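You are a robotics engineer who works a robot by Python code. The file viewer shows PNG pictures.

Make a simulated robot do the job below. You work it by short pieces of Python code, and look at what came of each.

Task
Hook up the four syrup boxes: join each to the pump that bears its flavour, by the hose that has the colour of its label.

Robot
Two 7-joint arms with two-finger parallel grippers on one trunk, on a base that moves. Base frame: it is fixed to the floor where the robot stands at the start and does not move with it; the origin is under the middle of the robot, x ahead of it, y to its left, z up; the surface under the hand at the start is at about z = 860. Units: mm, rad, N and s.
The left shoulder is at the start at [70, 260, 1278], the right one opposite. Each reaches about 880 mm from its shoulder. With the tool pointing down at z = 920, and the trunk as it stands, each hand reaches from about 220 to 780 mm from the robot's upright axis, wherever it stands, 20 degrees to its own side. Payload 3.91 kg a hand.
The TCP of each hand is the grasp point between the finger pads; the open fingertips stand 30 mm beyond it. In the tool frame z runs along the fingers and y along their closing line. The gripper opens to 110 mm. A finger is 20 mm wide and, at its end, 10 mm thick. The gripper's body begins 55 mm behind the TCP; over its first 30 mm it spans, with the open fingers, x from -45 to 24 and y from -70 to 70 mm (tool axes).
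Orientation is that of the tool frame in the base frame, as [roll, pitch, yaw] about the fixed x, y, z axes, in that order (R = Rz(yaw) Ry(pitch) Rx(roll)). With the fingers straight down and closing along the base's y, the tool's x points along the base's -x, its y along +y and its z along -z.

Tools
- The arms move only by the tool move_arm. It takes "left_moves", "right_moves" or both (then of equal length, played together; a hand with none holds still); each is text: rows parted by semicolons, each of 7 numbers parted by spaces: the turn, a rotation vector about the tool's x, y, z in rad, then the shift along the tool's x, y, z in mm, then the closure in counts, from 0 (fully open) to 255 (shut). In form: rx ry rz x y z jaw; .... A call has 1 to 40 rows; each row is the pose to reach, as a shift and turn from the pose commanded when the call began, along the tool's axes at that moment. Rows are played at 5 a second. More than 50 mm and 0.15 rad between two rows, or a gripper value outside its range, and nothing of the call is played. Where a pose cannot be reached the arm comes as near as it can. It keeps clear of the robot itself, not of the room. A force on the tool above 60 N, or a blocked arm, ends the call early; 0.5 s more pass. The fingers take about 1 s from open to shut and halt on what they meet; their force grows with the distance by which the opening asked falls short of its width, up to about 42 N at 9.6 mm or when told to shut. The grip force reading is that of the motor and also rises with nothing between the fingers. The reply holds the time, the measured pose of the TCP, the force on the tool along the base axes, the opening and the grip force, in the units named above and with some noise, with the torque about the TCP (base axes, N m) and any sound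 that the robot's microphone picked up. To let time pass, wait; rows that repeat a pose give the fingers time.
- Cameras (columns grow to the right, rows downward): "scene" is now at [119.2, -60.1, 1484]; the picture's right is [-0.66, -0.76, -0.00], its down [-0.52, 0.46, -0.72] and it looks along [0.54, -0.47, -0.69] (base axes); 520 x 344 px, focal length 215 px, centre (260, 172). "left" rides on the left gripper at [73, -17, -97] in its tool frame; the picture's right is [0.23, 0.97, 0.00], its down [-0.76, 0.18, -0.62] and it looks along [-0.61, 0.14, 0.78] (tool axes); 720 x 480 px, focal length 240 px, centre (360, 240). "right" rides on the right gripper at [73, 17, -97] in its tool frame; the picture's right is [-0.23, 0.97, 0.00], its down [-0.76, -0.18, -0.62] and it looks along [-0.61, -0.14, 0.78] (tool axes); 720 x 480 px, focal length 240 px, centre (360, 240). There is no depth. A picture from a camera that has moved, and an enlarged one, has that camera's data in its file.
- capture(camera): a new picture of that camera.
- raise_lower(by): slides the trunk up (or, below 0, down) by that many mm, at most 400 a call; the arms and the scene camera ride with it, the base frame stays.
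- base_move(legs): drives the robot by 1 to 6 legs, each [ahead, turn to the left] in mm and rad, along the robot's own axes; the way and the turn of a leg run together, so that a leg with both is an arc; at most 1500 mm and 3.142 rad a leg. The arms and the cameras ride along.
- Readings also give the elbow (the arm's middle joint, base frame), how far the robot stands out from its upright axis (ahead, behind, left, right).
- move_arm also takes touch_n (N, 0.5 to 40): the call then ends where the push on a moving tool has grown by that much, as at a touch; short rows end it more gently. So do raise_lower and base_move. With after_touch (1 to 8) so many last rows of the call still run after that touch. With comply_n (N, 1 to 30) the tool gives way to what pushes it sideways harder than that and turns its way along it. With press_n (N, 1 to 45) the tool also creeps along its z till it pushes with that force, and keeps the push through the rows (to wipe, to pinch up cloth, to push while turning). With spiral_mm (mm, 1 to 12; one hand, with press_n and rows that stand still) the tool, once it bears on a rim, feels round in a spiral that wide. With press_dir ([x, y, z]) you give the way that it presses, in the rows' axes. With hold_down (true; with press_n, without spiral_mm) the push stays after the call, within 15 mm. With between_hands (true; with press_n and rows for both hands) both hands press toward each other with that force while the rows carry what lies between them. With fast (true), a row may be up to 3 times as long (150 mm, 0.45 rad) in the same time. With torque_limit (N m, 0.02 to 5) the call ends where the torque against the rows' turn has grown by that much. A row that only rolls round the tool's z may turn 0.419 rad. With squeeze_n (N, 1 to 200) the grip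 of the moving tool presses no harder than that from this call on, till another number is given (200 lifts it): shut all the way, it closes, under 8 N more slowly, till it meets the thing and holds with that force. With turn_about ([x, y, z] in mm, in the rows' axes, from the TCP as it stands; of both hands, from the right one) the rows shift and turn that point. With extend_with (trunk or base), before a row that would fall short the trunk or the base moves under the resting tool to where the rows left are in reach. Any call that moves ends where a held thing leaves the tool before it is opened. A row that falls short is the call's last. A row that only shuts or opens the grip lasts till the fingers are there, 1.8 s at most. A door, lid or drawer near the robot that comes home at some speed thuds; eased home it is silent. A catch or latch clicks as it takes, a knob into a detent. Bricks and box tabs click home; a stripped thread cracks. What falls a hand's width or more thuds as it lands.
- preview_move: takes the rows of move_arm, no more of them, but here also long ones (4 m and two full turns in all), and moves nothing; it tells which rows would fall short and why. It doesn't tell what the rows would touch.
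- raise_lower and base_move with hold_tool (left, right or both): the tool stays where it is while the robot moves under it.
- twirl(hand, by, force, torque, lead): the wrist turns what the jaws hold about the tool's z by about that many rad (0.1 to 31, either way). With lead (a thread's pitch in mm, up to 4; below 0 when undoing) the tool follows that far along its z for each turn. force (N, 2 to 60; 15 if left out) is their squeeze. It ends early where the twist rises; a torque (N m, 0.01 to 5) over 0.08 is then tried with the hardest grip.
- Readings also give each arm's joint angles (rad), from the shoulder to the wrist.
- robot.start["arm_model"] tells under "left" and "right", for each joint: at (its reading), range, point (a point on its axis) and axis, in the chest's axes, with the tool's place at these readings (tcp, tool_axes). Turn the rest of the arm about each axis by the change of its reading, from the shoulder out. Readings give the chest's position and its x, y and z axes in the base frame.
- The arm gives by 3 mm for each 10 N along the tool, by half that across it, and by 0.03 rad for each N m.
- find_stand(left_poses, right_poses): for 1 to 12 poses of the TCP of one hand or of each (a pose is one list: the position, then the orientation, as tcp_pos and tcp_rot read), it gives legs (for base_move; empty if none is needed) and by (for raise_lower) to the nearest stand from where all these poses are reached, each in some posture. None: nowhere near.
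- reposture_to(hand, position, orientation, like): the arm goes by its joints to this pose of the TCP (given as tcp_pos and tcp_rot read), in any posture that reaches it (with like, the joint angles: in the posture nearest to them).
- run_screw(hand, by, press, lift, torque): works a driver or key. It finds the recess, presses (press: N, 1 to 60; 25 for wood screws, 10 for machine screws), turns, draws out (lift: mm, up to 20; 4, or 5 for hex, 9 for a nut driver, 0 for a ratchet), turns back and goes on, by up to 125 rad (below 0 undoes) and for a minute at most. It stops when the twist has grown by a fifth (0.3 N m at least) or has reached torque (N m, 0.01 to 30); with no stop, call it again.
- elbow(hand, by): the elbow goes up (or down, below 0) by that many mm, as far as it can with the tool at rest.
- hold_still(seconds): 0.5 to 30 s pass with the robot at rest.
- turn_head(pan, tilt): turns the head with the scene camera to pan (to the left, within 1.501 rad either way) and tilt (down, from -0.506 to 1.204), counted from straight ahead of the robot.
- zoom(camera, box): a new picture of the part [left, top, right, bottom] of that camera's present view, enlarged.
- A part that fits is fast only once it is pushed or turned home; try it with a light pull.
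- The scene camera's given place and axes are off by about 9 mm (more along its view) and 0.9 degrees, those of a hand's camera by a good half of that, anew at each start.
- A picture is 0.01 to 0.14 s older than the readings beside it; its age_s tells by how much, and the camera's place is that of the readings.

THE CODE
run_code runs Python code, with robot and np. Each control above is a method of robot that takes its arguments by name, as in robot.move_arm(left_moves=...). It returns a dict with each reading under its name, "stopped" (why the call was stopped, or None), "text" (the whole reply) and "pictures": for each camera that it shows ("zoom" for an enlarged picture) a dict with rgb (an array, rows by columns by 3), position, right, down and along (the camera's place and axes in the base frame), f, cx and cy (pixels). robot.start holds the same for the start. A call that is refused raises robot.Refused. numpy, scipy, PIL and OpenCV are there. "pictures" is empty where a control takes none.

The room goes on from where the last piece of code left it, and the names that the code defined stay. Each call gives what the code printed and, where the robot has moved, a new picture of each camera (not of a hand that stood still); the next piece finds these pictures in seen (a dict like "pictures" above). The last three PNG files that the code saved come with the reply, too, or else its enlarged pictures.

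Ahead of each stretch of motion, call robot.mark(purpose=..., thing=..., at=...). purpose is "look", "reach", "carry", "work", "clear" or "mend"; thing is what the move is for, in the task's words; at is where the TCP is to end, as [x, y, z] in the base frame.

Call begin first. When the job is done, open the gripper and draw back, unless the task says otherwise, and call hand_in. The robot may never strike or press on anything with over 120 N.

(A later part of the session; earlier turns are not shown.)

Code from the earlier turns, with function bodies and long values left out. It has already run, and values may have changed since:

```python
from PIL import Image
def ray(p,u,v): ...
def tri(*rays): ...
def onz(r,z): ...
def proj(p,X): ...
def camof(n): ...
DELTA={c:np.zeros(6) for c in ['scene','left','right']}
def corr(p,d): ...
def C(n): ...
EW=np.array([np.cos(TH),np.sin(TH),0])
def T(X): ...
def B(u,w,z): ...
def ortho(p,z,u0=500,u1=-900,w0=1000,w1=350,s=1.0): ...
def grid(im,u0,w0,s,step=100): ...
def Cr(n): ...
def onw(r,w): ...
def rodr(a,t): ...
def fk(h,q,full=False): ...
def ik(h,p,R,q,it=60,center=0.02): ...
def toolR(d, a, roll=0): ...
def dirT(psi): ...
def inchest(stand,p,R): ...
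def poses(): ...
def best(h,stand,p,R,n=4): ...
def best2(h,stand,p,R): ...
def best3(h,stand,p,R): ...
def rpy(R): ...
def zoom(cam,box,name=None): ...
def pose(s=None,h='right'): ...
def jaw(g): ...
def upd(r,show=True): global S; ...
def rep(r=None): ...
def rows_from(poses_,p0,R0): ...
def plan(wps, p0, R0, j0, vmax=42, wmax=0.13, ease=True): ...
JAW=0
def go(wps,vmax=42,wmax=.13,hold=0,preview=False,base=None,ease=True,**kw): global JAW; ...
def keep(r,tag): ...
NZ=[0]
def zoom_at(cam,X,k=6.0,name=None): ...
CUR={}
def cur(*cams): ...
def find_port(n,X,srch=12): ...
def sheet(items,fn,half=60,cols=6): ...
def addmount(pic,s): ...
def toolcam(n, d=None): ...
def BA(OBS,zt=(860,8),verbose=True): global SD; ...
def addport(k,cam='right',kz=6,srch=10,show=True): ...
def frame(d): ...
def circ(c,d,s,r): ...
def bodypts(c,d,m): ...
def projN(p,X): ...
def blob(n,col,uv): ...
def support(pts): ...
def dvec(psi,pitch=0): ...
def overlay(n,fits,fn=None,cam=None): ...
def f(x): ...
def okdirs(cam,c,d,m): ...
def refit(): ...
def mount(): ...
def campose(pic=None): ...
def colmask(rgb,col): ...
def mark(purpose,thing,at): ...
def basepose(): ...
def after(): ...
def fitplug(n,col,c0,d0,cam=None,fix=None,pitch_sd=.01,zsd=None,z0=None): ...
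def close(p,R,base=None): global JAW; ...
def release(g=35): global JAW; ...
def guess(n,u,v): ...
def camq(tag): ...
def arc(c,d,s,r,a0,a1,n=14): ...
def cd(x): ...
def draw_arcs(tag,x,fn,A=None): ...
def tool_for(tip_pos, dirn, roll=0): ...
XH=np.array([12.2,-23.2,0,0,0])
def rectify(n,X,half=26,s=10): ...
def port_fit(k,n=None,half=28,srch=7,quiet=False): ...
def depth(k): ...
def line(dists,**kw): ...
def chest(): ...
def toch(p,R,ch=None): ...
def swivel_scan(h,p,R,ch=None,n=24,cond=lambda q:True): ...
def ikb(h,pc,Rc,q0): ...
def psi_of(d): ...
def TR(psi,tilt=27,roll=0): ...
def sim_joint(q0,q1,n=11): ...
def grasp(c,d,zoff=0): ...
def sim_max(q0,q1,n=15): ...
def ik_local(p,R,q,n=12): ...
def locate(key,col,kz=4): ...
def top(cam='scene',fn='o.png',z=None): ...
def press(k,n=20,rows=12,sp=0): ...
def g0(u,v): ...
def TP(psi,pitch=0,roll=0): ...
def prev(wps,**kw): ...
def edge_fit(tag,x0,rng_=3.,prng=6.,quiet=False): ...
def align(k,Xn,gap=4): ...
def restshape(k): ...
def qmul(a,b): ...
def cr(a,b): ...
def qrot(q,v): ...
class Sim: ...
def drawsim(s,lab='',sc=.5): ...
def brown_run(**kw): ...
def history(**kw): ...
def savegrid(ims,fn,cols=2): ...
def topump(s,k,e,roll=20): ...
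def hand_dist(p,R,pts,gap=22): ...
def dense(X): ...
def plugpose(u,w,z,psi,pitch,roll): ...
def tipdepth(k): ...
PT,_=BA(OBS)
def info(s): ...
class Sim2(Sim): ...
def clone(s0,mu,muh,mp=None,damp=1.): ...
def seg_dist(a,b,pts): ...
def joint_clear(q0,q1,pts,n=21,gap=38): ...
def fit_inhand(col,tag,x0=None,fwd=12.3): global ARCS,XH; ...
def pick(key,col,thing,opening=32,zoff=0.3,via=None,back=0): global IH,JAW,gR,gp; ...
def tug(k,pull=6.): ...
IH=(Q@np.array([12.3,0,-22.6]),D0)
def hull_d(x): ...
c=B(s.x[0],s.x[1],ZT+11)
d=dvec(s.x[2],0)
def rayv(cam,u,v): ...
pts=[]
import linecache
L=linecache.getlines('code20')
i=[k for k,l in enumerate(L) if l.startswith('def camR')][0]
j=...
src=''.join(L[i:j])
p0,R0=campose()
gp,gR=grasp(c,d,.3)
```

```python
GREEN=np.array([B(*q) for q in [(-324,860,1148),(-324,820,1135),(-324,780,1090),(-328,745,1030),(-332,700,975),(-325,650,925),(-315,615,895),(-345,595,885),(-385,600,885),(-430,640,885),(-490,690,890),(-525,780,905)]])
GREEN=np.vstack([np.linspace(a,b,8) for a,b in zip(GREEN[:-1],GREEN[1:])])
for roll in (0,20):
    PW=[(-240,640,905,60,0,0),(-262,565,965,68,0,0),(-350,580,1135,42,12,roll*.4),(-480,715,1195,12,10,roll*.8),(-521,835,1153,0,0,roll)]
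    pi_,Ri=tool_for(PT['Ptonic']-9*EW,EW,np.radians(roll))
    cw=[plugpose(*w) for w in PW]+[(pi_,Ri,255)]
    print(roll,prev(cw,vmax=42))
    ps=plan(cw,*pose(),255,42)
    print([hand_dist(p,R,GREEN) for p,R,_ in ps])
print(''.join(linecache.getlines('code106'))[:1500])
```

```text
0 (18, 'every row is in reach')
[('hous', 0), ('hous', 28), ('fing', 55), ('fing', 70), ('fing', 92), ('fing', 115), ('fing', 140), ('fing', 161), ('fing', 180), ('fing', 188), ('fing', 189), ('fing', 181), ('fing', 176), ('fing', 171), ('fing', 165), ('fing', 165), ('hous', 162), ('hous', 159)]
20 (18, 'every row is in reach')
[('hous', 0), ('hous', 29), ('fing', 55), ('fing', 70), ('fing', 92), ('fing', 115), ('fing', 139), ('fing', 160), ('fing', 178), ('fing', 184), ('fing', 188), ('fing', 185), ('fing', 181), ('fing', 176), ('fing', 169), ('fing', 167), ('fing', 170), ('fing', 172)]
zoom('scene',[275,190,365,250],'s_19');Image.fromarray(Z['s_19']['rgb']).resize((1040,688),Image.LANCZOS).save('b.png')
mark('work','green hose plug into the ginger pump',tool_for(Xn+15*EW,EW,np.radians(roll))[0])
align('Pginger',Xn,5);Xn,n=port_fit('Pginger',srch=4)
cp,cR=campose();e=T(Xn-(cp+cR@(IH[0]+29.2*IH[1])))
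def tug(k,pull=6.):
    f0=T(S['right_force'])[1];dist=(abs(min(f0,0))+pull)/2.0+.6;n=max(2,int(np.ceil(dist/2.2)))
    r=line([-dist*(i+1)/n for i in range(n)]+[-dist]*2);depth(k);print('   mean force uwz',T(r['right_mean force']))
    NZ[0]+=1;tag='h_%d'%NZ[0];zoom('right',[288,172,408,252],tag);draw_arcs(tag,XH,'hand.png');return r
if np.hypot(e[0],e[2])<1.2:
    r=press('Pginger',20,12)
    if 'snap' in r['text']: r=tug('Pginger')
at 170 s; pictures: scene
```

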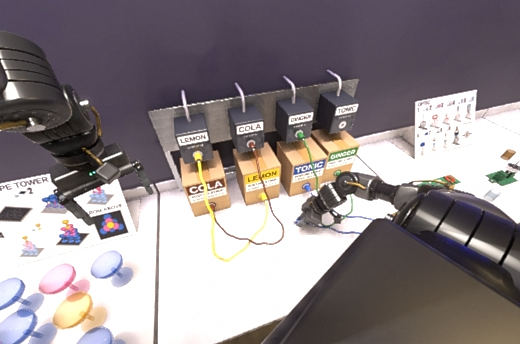

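```python
roll=10
PW=[(-240,640,905,60,0,0),(-262,570,965,66,0,0),(-350,590,1130,42,12,roll*.4),(-475,715,1185,12,10,roll*.8),(-521,835,1153,0,0,roll)]
pi_,Ri=tool_for(PT['Ptonic']-9*EW,EW,np.radians(roll))
cw=[plugpose(*w) for w in PW]+[(pi_,Ri,255)]
pv=prev(cw,vmax=36);print(pv)
if 'every row' in pv[1]:
    mark('carry','blue hose plug to the tonic pump',pi_)
    r=go(cw,vmax=36,base=basepose());after()
    print([l for l in r['text'].split('\n') if 'sound' in l or 'heard' in l or 'thud' in l])
    NZ[0]+=1;IH=fit_inhand('b','h_%d'%NZ[0],XH)
    Xn,n=port_fit('Ptonic',srch=6)
```

```text
(20, 'every row is in reach')
t 174.9 stopped None | uwz [-525.87  839.85 1166.1 ] psi 0.2 pitch 0.0 roll 10.5 | F [ 0.38 -0.38 -1.7 ] Tq [-0.03  0.05  0.02] gap 19.0 42.0
   q [-0.94  1.73  0.57  0.96 -0.8   0.45  1.74] elbow [-474.37  496.64 1448.8 ] chest z 1421.4
   >> right joints allow a turn about the tool's z of: [1.222, -6.109]
   cam-derived [-527.21  839.67 1165.41] mount [ 73.42  15.61 -96.52]
[]
  in hand: fwd 13.0 up -22.1 pitch 0.0 | tip [ 42.16   0.   -22.1 ] score 2.18
  port Ptonic [-523.77  889.77 1148.43] scale 1.000 | tip [-522.97  881.79 1143.65] dir [ 0.  1. -0.] | port-tip [-0.8   7.98  4.79]
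at 175 s; pictures: scene, right, hand.png, port.png
```

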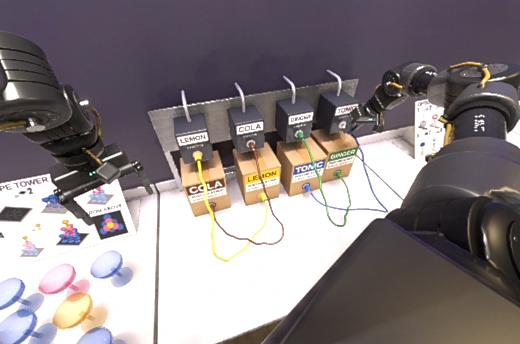

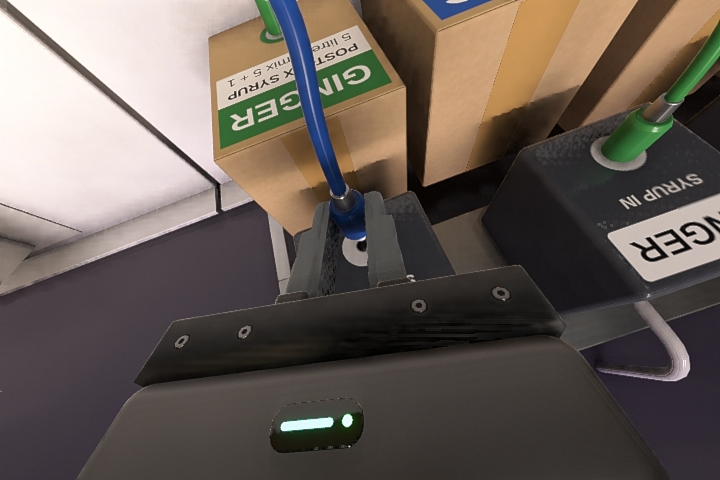

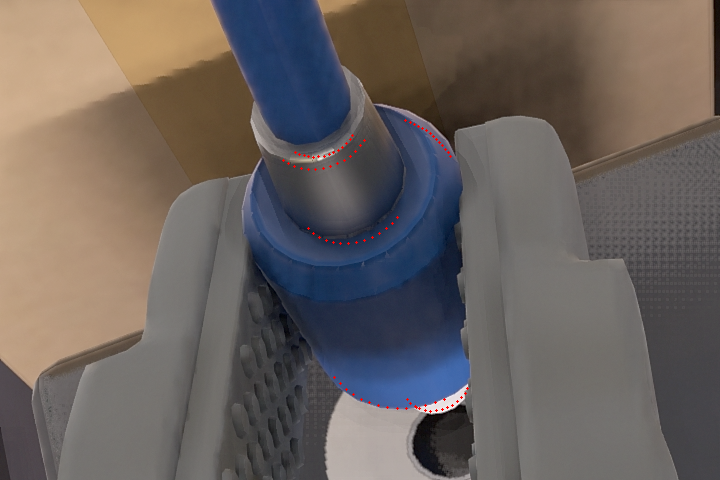

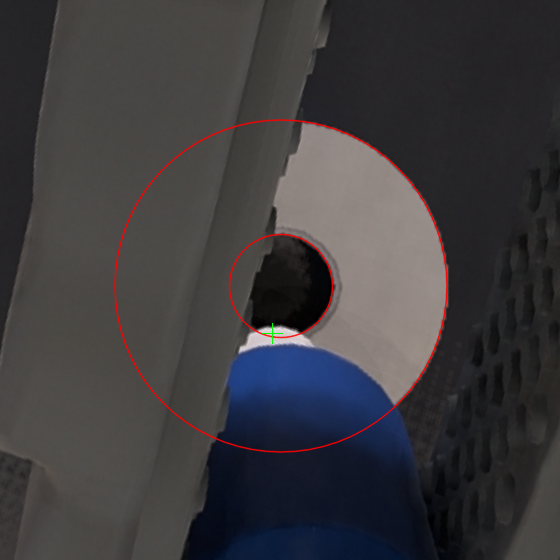

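```python
mark('work','blue hose plug into the tonic pump',tool_for(Xn+15*EW,EW,np.radians(roll))[0])
align('Ptonic',Xn,5);Xn,n=port_fit('Ptonic',srch=4)
cp,cR=campose();e=T(Xn-(cp+cR@(IH[0]+29.2*IH[1])))
if np.hypot(e[0],e[2])<1.2:
    r=press('Ptonic',20,12)
    if 'snap' in r['text']: r=tug('Ptonic')
```

```text
t 175.9 stopped None | uwz [-527.37  841.45 1171.5 ] psi 0.2 pitch 0.0 roll 10.5 | F [ 0.41 -0.06 -1.1 ] Tq [-0.04 -0.02  0.01] gap 19.0 41.8
   q [-0.94  1.74  0.56  0.95 -0.81  0.46  1.74] elbow [-472.43  501.25 1448.5 ] chest z 1421.3
   >> right joints allow a turn about the tool's z of: [1.222, -6.109]
   cam-derived [-528.95  841.03 1170.8 ] mount [ 73.62  15.63 -96.62]
  port Ptonic [-524.77  889.77 1148.93] scale 1.010 | tip [-524.81  883.15 1149.02] dir [ 0.  1. -0.] | port-tip [ 0.04  6.62 -0.09]
t 178.7 stopped None | uwz [-527.4   865.43 1171.5 ] psi 0.4 pitch -0.9 roll 10.6 | F [  1.77 -14.4   -2.  ] Tq [0.23 0.09 0.07] gap 19.0 41.7
   q [-1.14  1.86  0.57  0.78 -0.67  0.63  1.84] elbow [-445.56  533.79 1451.9 ] chest z 1423.5
   >> left_mean force: [0.13, -0.07, 0.01]
   >> right_mean force: [-7.78, 5.06, -1.89]
   >> right joints allow a turn about the tool's z of: [1.047, -5.934]
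   >> heard: snap
   cam-derived [-528.23  864.27 1170.76] mount [ 74.55  16.3  -96.65]
   tip - port (u,w,z) [-0.21 16.29 -0.62]
t 180.2 stopped None | uwz [-528.73  866.64 1170.8 ] psi 0.2 pitch 0.2 roll 10.5 | F [-1.83  5.21 -1.8 ] Tq [-0.07 -0.04 -0.09] gap 19.0 41.9
   q [-1.01  1.83  0.46  0.87 -0.64  0.58  1.87] elbow [-457.47  520.13 1459.1 ] chest z 1423.2
   >> left_mean force: [0.23, -0.22, 0.0]
   >> right_mean force: [3.63, -3.02, -1.29]
   >> right joints allow a turn about the tool's z of: [1.222, -6.109]
   cam-derived [-527.96  864.71 1169.52] mount [ 75.48  17.64 -96.4 ]
   tip - port (u,w,z) [-0.07 17.16 -1.09]
   mean force uwz [-1.38  4.52 -1.29]
at 180 s; pictures: scene, right, port.png, hand.png
```

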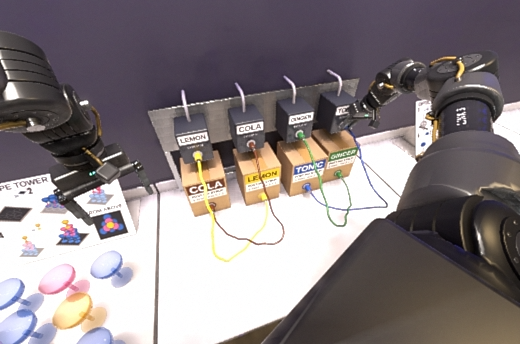

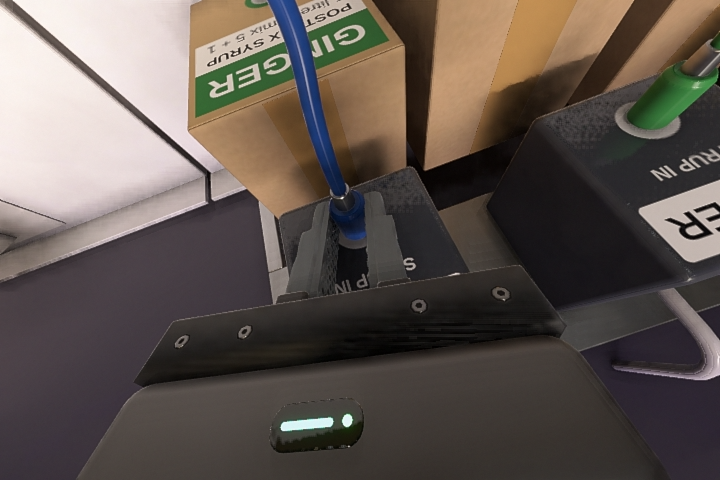

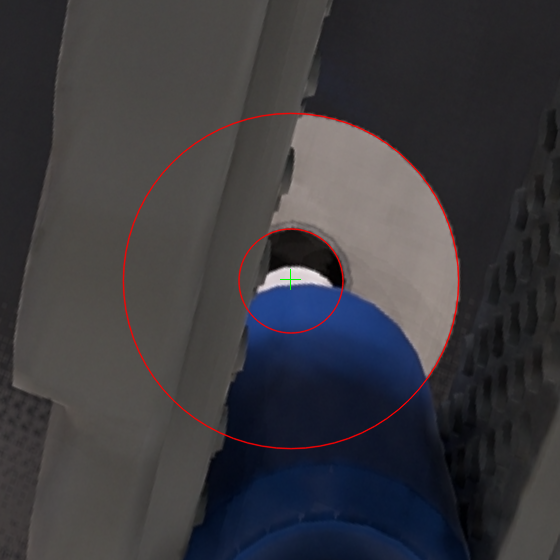

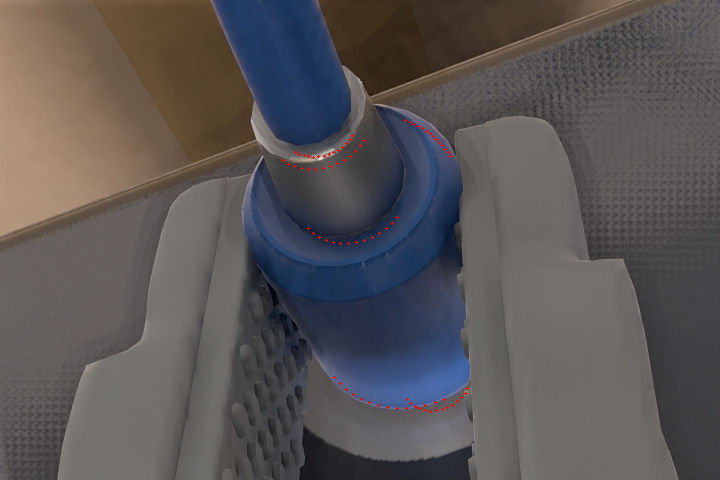

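```python
p0,R0=basepose()
up=p0-55*R0[:,2]-20*EW
end=B(-545,700,1290)
rw=[(up,R0,jaw(45)),(end,TP(0,0,10),jaw(90))]
J0=JAW;JAW=jaw(38);pv=prev(rw,vmax=40);JAW=J0;print(pv)
if 'every row' in pv[1]:
    mark('clear','blue hose plug',end)
    release(38)
    r=go(rw,vmax=40,base=basepose());after()
    zoom('scene',[165,100,285,180],'f_1');zoom('scene',[270,85,390,165],'f_2');zoom('scene',[180,150,400,290],'f_3')
```

```text
(7, 'right hand would fall short: row 5, 6, 7 (row 5: joint 1, 5 at its end (1 is at the shoulder); short by 26.0 mm and 0.0 rad; another posture of the arm reaches the last pose; ')
at 180 s; pictures: scene
```

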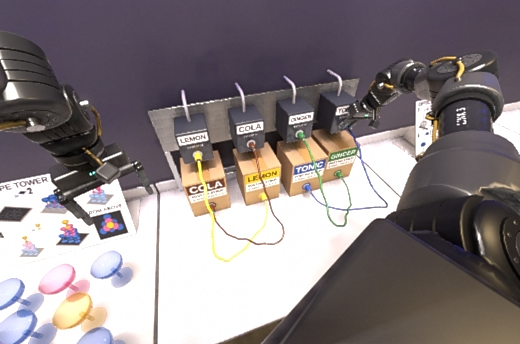

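```python
J0=JAW;JAW=jaw(38)
for e_,o_ in [((-540,720,1250),(0,0,10)),((-540,690,1240),(0,10,10)),((-540,680,1250),(0,20,10)),((-560,660,1250),(0,20,5)),((-560,660,1230),(0,0,5)),((-560,640,1260),(0,30,5))]:
    rw=[(up,R0,jaw(45)),(B(*e_),TP(*o_),jaw(90))]
    print(e_,o_,prev(rw,vmax=40))
JAW=J0
zoom('scene',[320,95,420,225],'s_d');print(T(up))
```

```text
(-540, 720, 1250) (0, 0, 10) (6, 'right hand would fall short: row 5, 6 (row 5: joint 1, 5 at its end (1 is at the shoulder); short by 8.0 mm and 0.0 rad; another posture of the arm reaches the last pose; with')
(-540, 690, 1240) (0, 10, 10) (7, 'every row is in reach')
(-540, 680, 1250) (0, 20, 10) (7, 'every row is in reach')
(-560, 660, 1250) (0, 20, 5) (7, 'every row is in reach')
(-560, 660, 1230) (0, 0, 5) (7, 'right hand would fall short: row 6, 7 (row 6: joint 1, 5 at its end (1 is at the shoulder); short by 26.0 mm and 0.017 rad; another posture of the arm reaches the last pose; w')
(-560, 640, 1260) (0, 30, 5) (8, 'every row is in reach')
[-536.98  819.61 1217.62]
at 180 s; pictures: scene, 540_zoom.png
```

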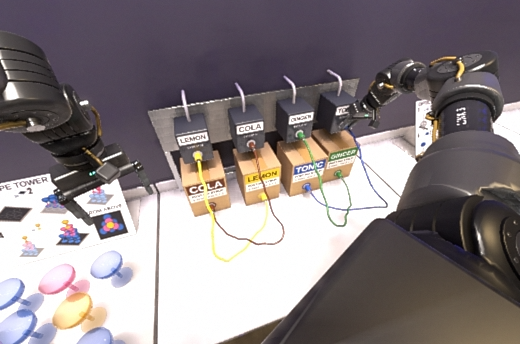

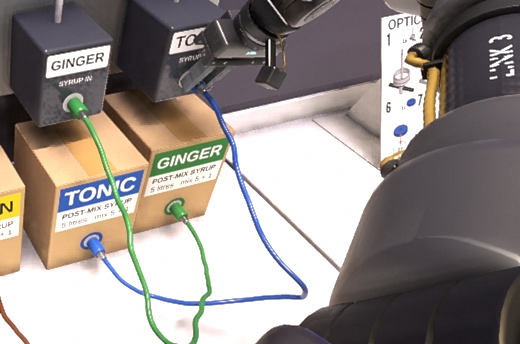

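```python
end=B(-540,680,1255)
rw=[(up,R0,jaw(45)),(end,TP(0,22,10),jaw(110))]
J0=JAW;JAW=jaw(38);pv=prev(rw,vmax=40);JAW=J0;print(pv,jaw(110))
if 'every row' in pv[1]:
    mark('clear','blue hose plug',end)
    release(38)
    r=go(rw,vmax=40,base=basepose());after()
    zoom('scene',[165,110,285,225],'f_1');zoom('scene',[270,85,390,200],'f_2');zoom('scene',[180,150,400,290],'f_3')
```

```text
(7, 'every row is in reach') 0.0
t 181.6 stopped None | uwz [-527.34  865.3  1171.5 ] psi 0.1 pitch 0.2 roll 10.5 | F [ 0.41 -0.06  0.9 ] Tq [ 0.   -0.04  0.03] gap 38.1 0.1
   q [-1.01  1.83  0.46  0.87 -0.63  0.58  1.87] elbow [-452.07  517.22 1456.4 ] chest z 1422.0
   >> left_mean force: [0.0, -0.17, -0.08]
   >> right_mean force: [0.78, -0.25, -0.6]
   >> right joints allow a turn about the tool's z of: [1.222, -6.109]
t 183.8 stopped None | uwz [-541.55  679.87 1256.1 ] psi -0.2 pitch 21.9 roll 9.1 | F [ 0.65  0.27 -0.3 ] Tq [-0.01 -0.01  0.04] gap 109.9 0.2
   q [-0.82  1.    1.54  1.68 -1.37 -0.09  1.45] elbow [-524.38  289.68 1301.1 ] chest z 1423.6
   >> right joints allow a turn about the tool's z of: [1.571, -4.538]
   cam-derived [-542.97  678.15 1256.3 ] mount [ 73.94  16.25 -98.37]
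at 184 s; pictures: scene, right, 548_zoom.png, 549_zoom.png, 550_zoom.png
```

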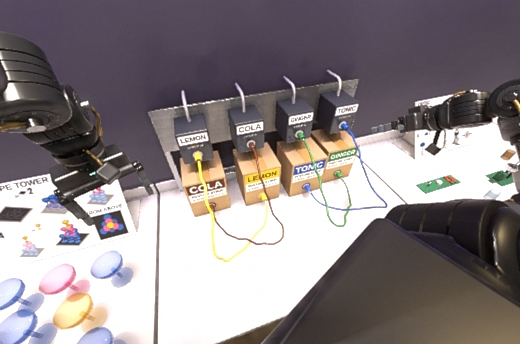

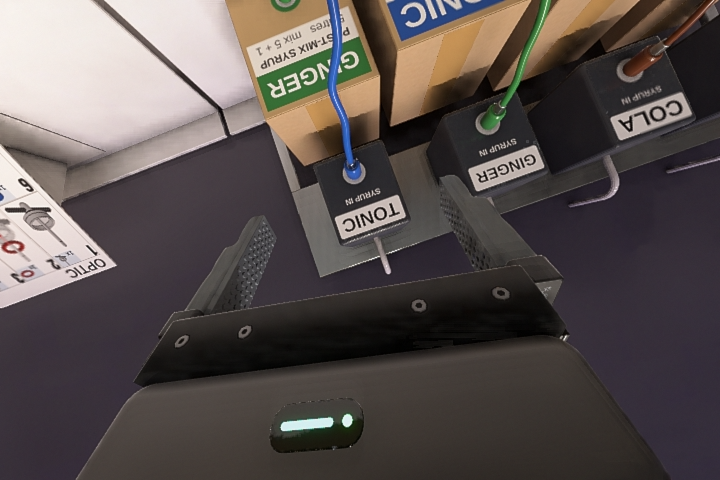

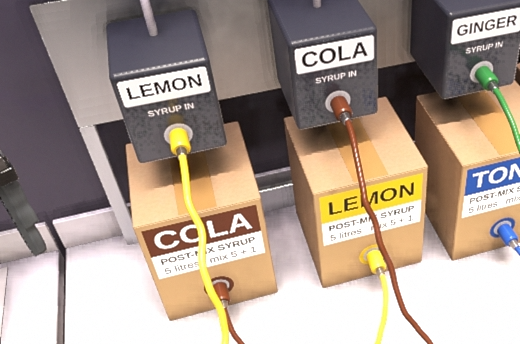

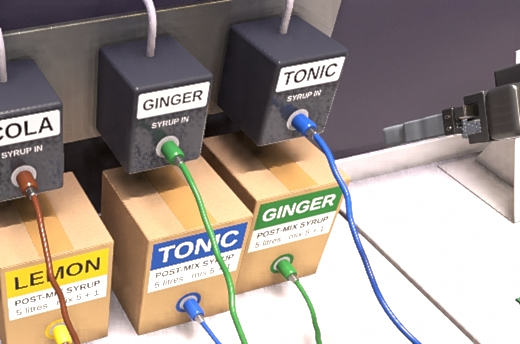

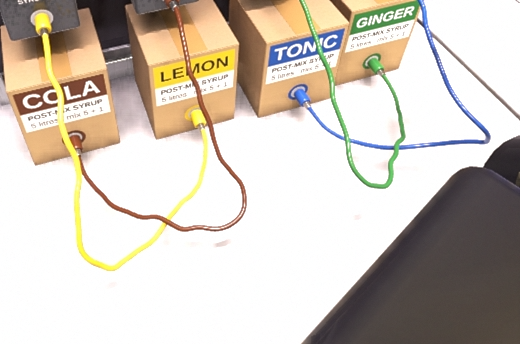

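```python
cur('scene','right')
tiles=[]
for k in ['Plemon','Pcola','Pginger','Ptonic','Bcola','Blemon','Btonic','Bginger']:
    u_,v_=proj(corr(CUR['scene'],DELTA['scene']),PT[k])
    p=zoom('scene',[u_-21,v_-12,u_+21,v_+16])
    tiles.append(np.array(Image.fromarray(p['rgb']).resize((390,258),Image.LANCZOS)))
Image.fromarray(np.vstack([np.hstack(tiles[:4]),np.hstack(tiles[4:])])).save('plugs.png')
tiles=[]
for k in ['Ptonic','Pginger','Pcola']:
    u_,v_=proj(corr(CUR['right'],DELTA['right']),PT[k])
    p=zoom('right',[u_-48,v_-40,u_+48,v_+24]);tiles.append(np.array(Image.fromarray(p['rgb'][::-1,::-1]).resize((510,340),Image.LANCZOS)))
Image.fromarray(np.hstack(tiles)).save('plugs2.png')
a=Image.fromarray(robot.start['pictures']['scene']['rgb']).resize((780,516),Image.LANCZOS);b=Image.fromarray(CUR['scene']['rgb']).resize((780,516),Image.LANCZOS)
Image.fromarray(np.hstack([np.array(a),np.array(b)])).save('cmp.png')
cs=corr(CUR['scene'],DELTA['scene'])
for k in ['T_colaL','T_colaR','T_lemonL','T_tonicL','T_gingerR']: print(k,np.round(proj(cs,PT[k]),1))
```

```text
T_colaL [194.7 217.3]
T_colaR [230.7 207.6]
T_lemonL [246.  206.5]
T_tonicL [289.1 197.3]
T_gingerR [348.5 176.4]
at 184 s; pictures: plugs.png, plugs2.png, cmp.png
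```

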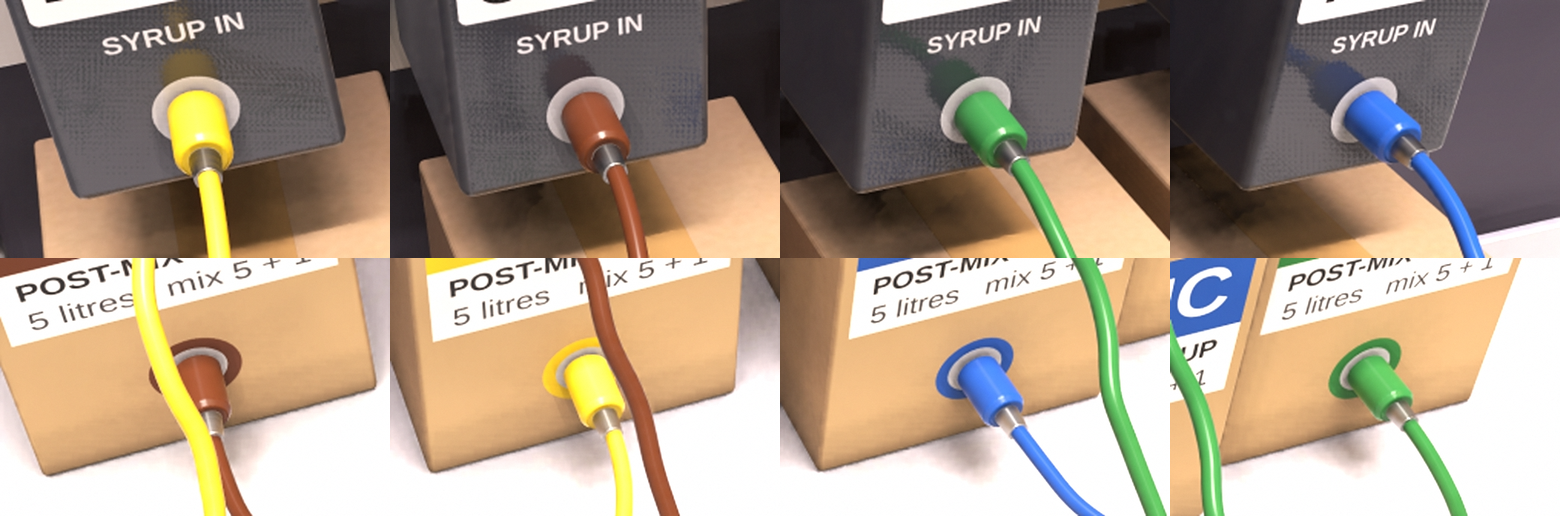

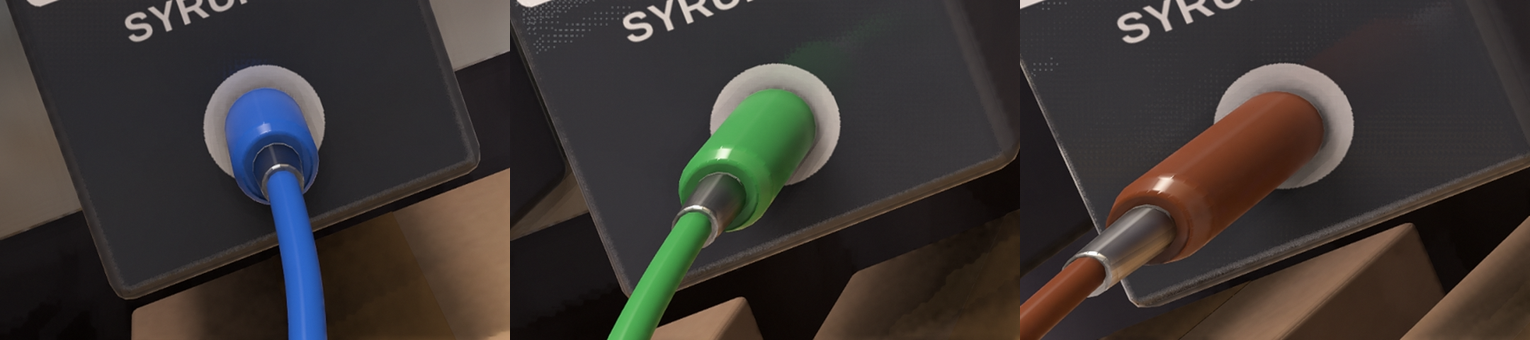

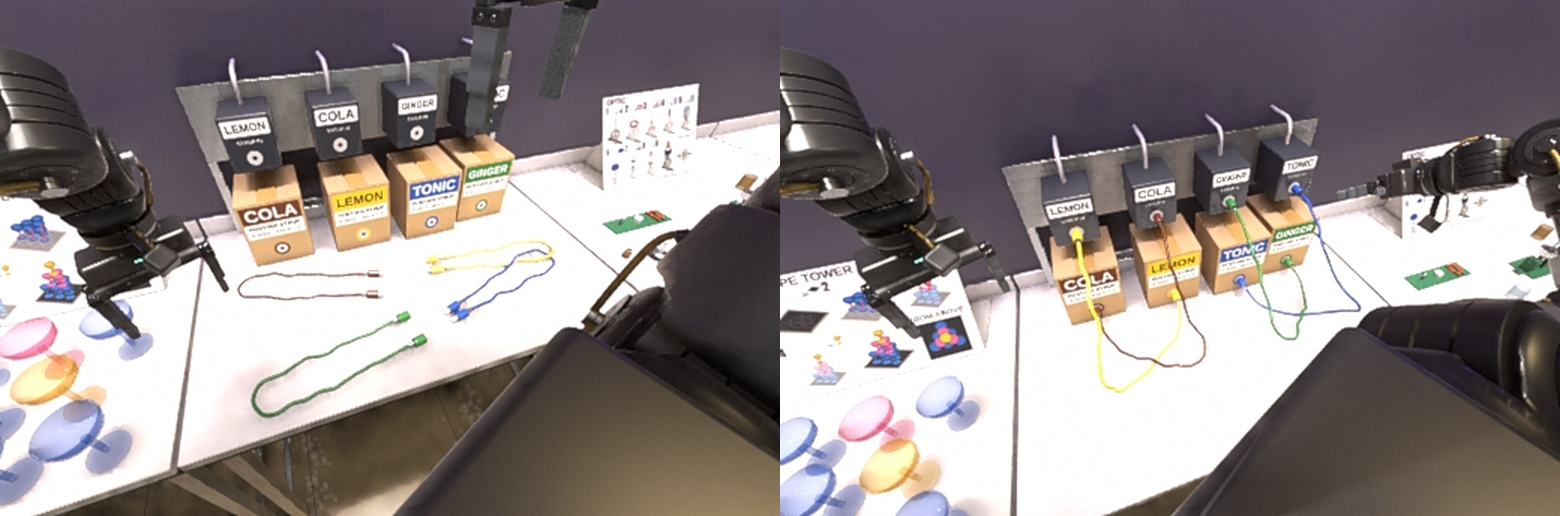

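Request:
hand_in()

```text
Handed in.
```

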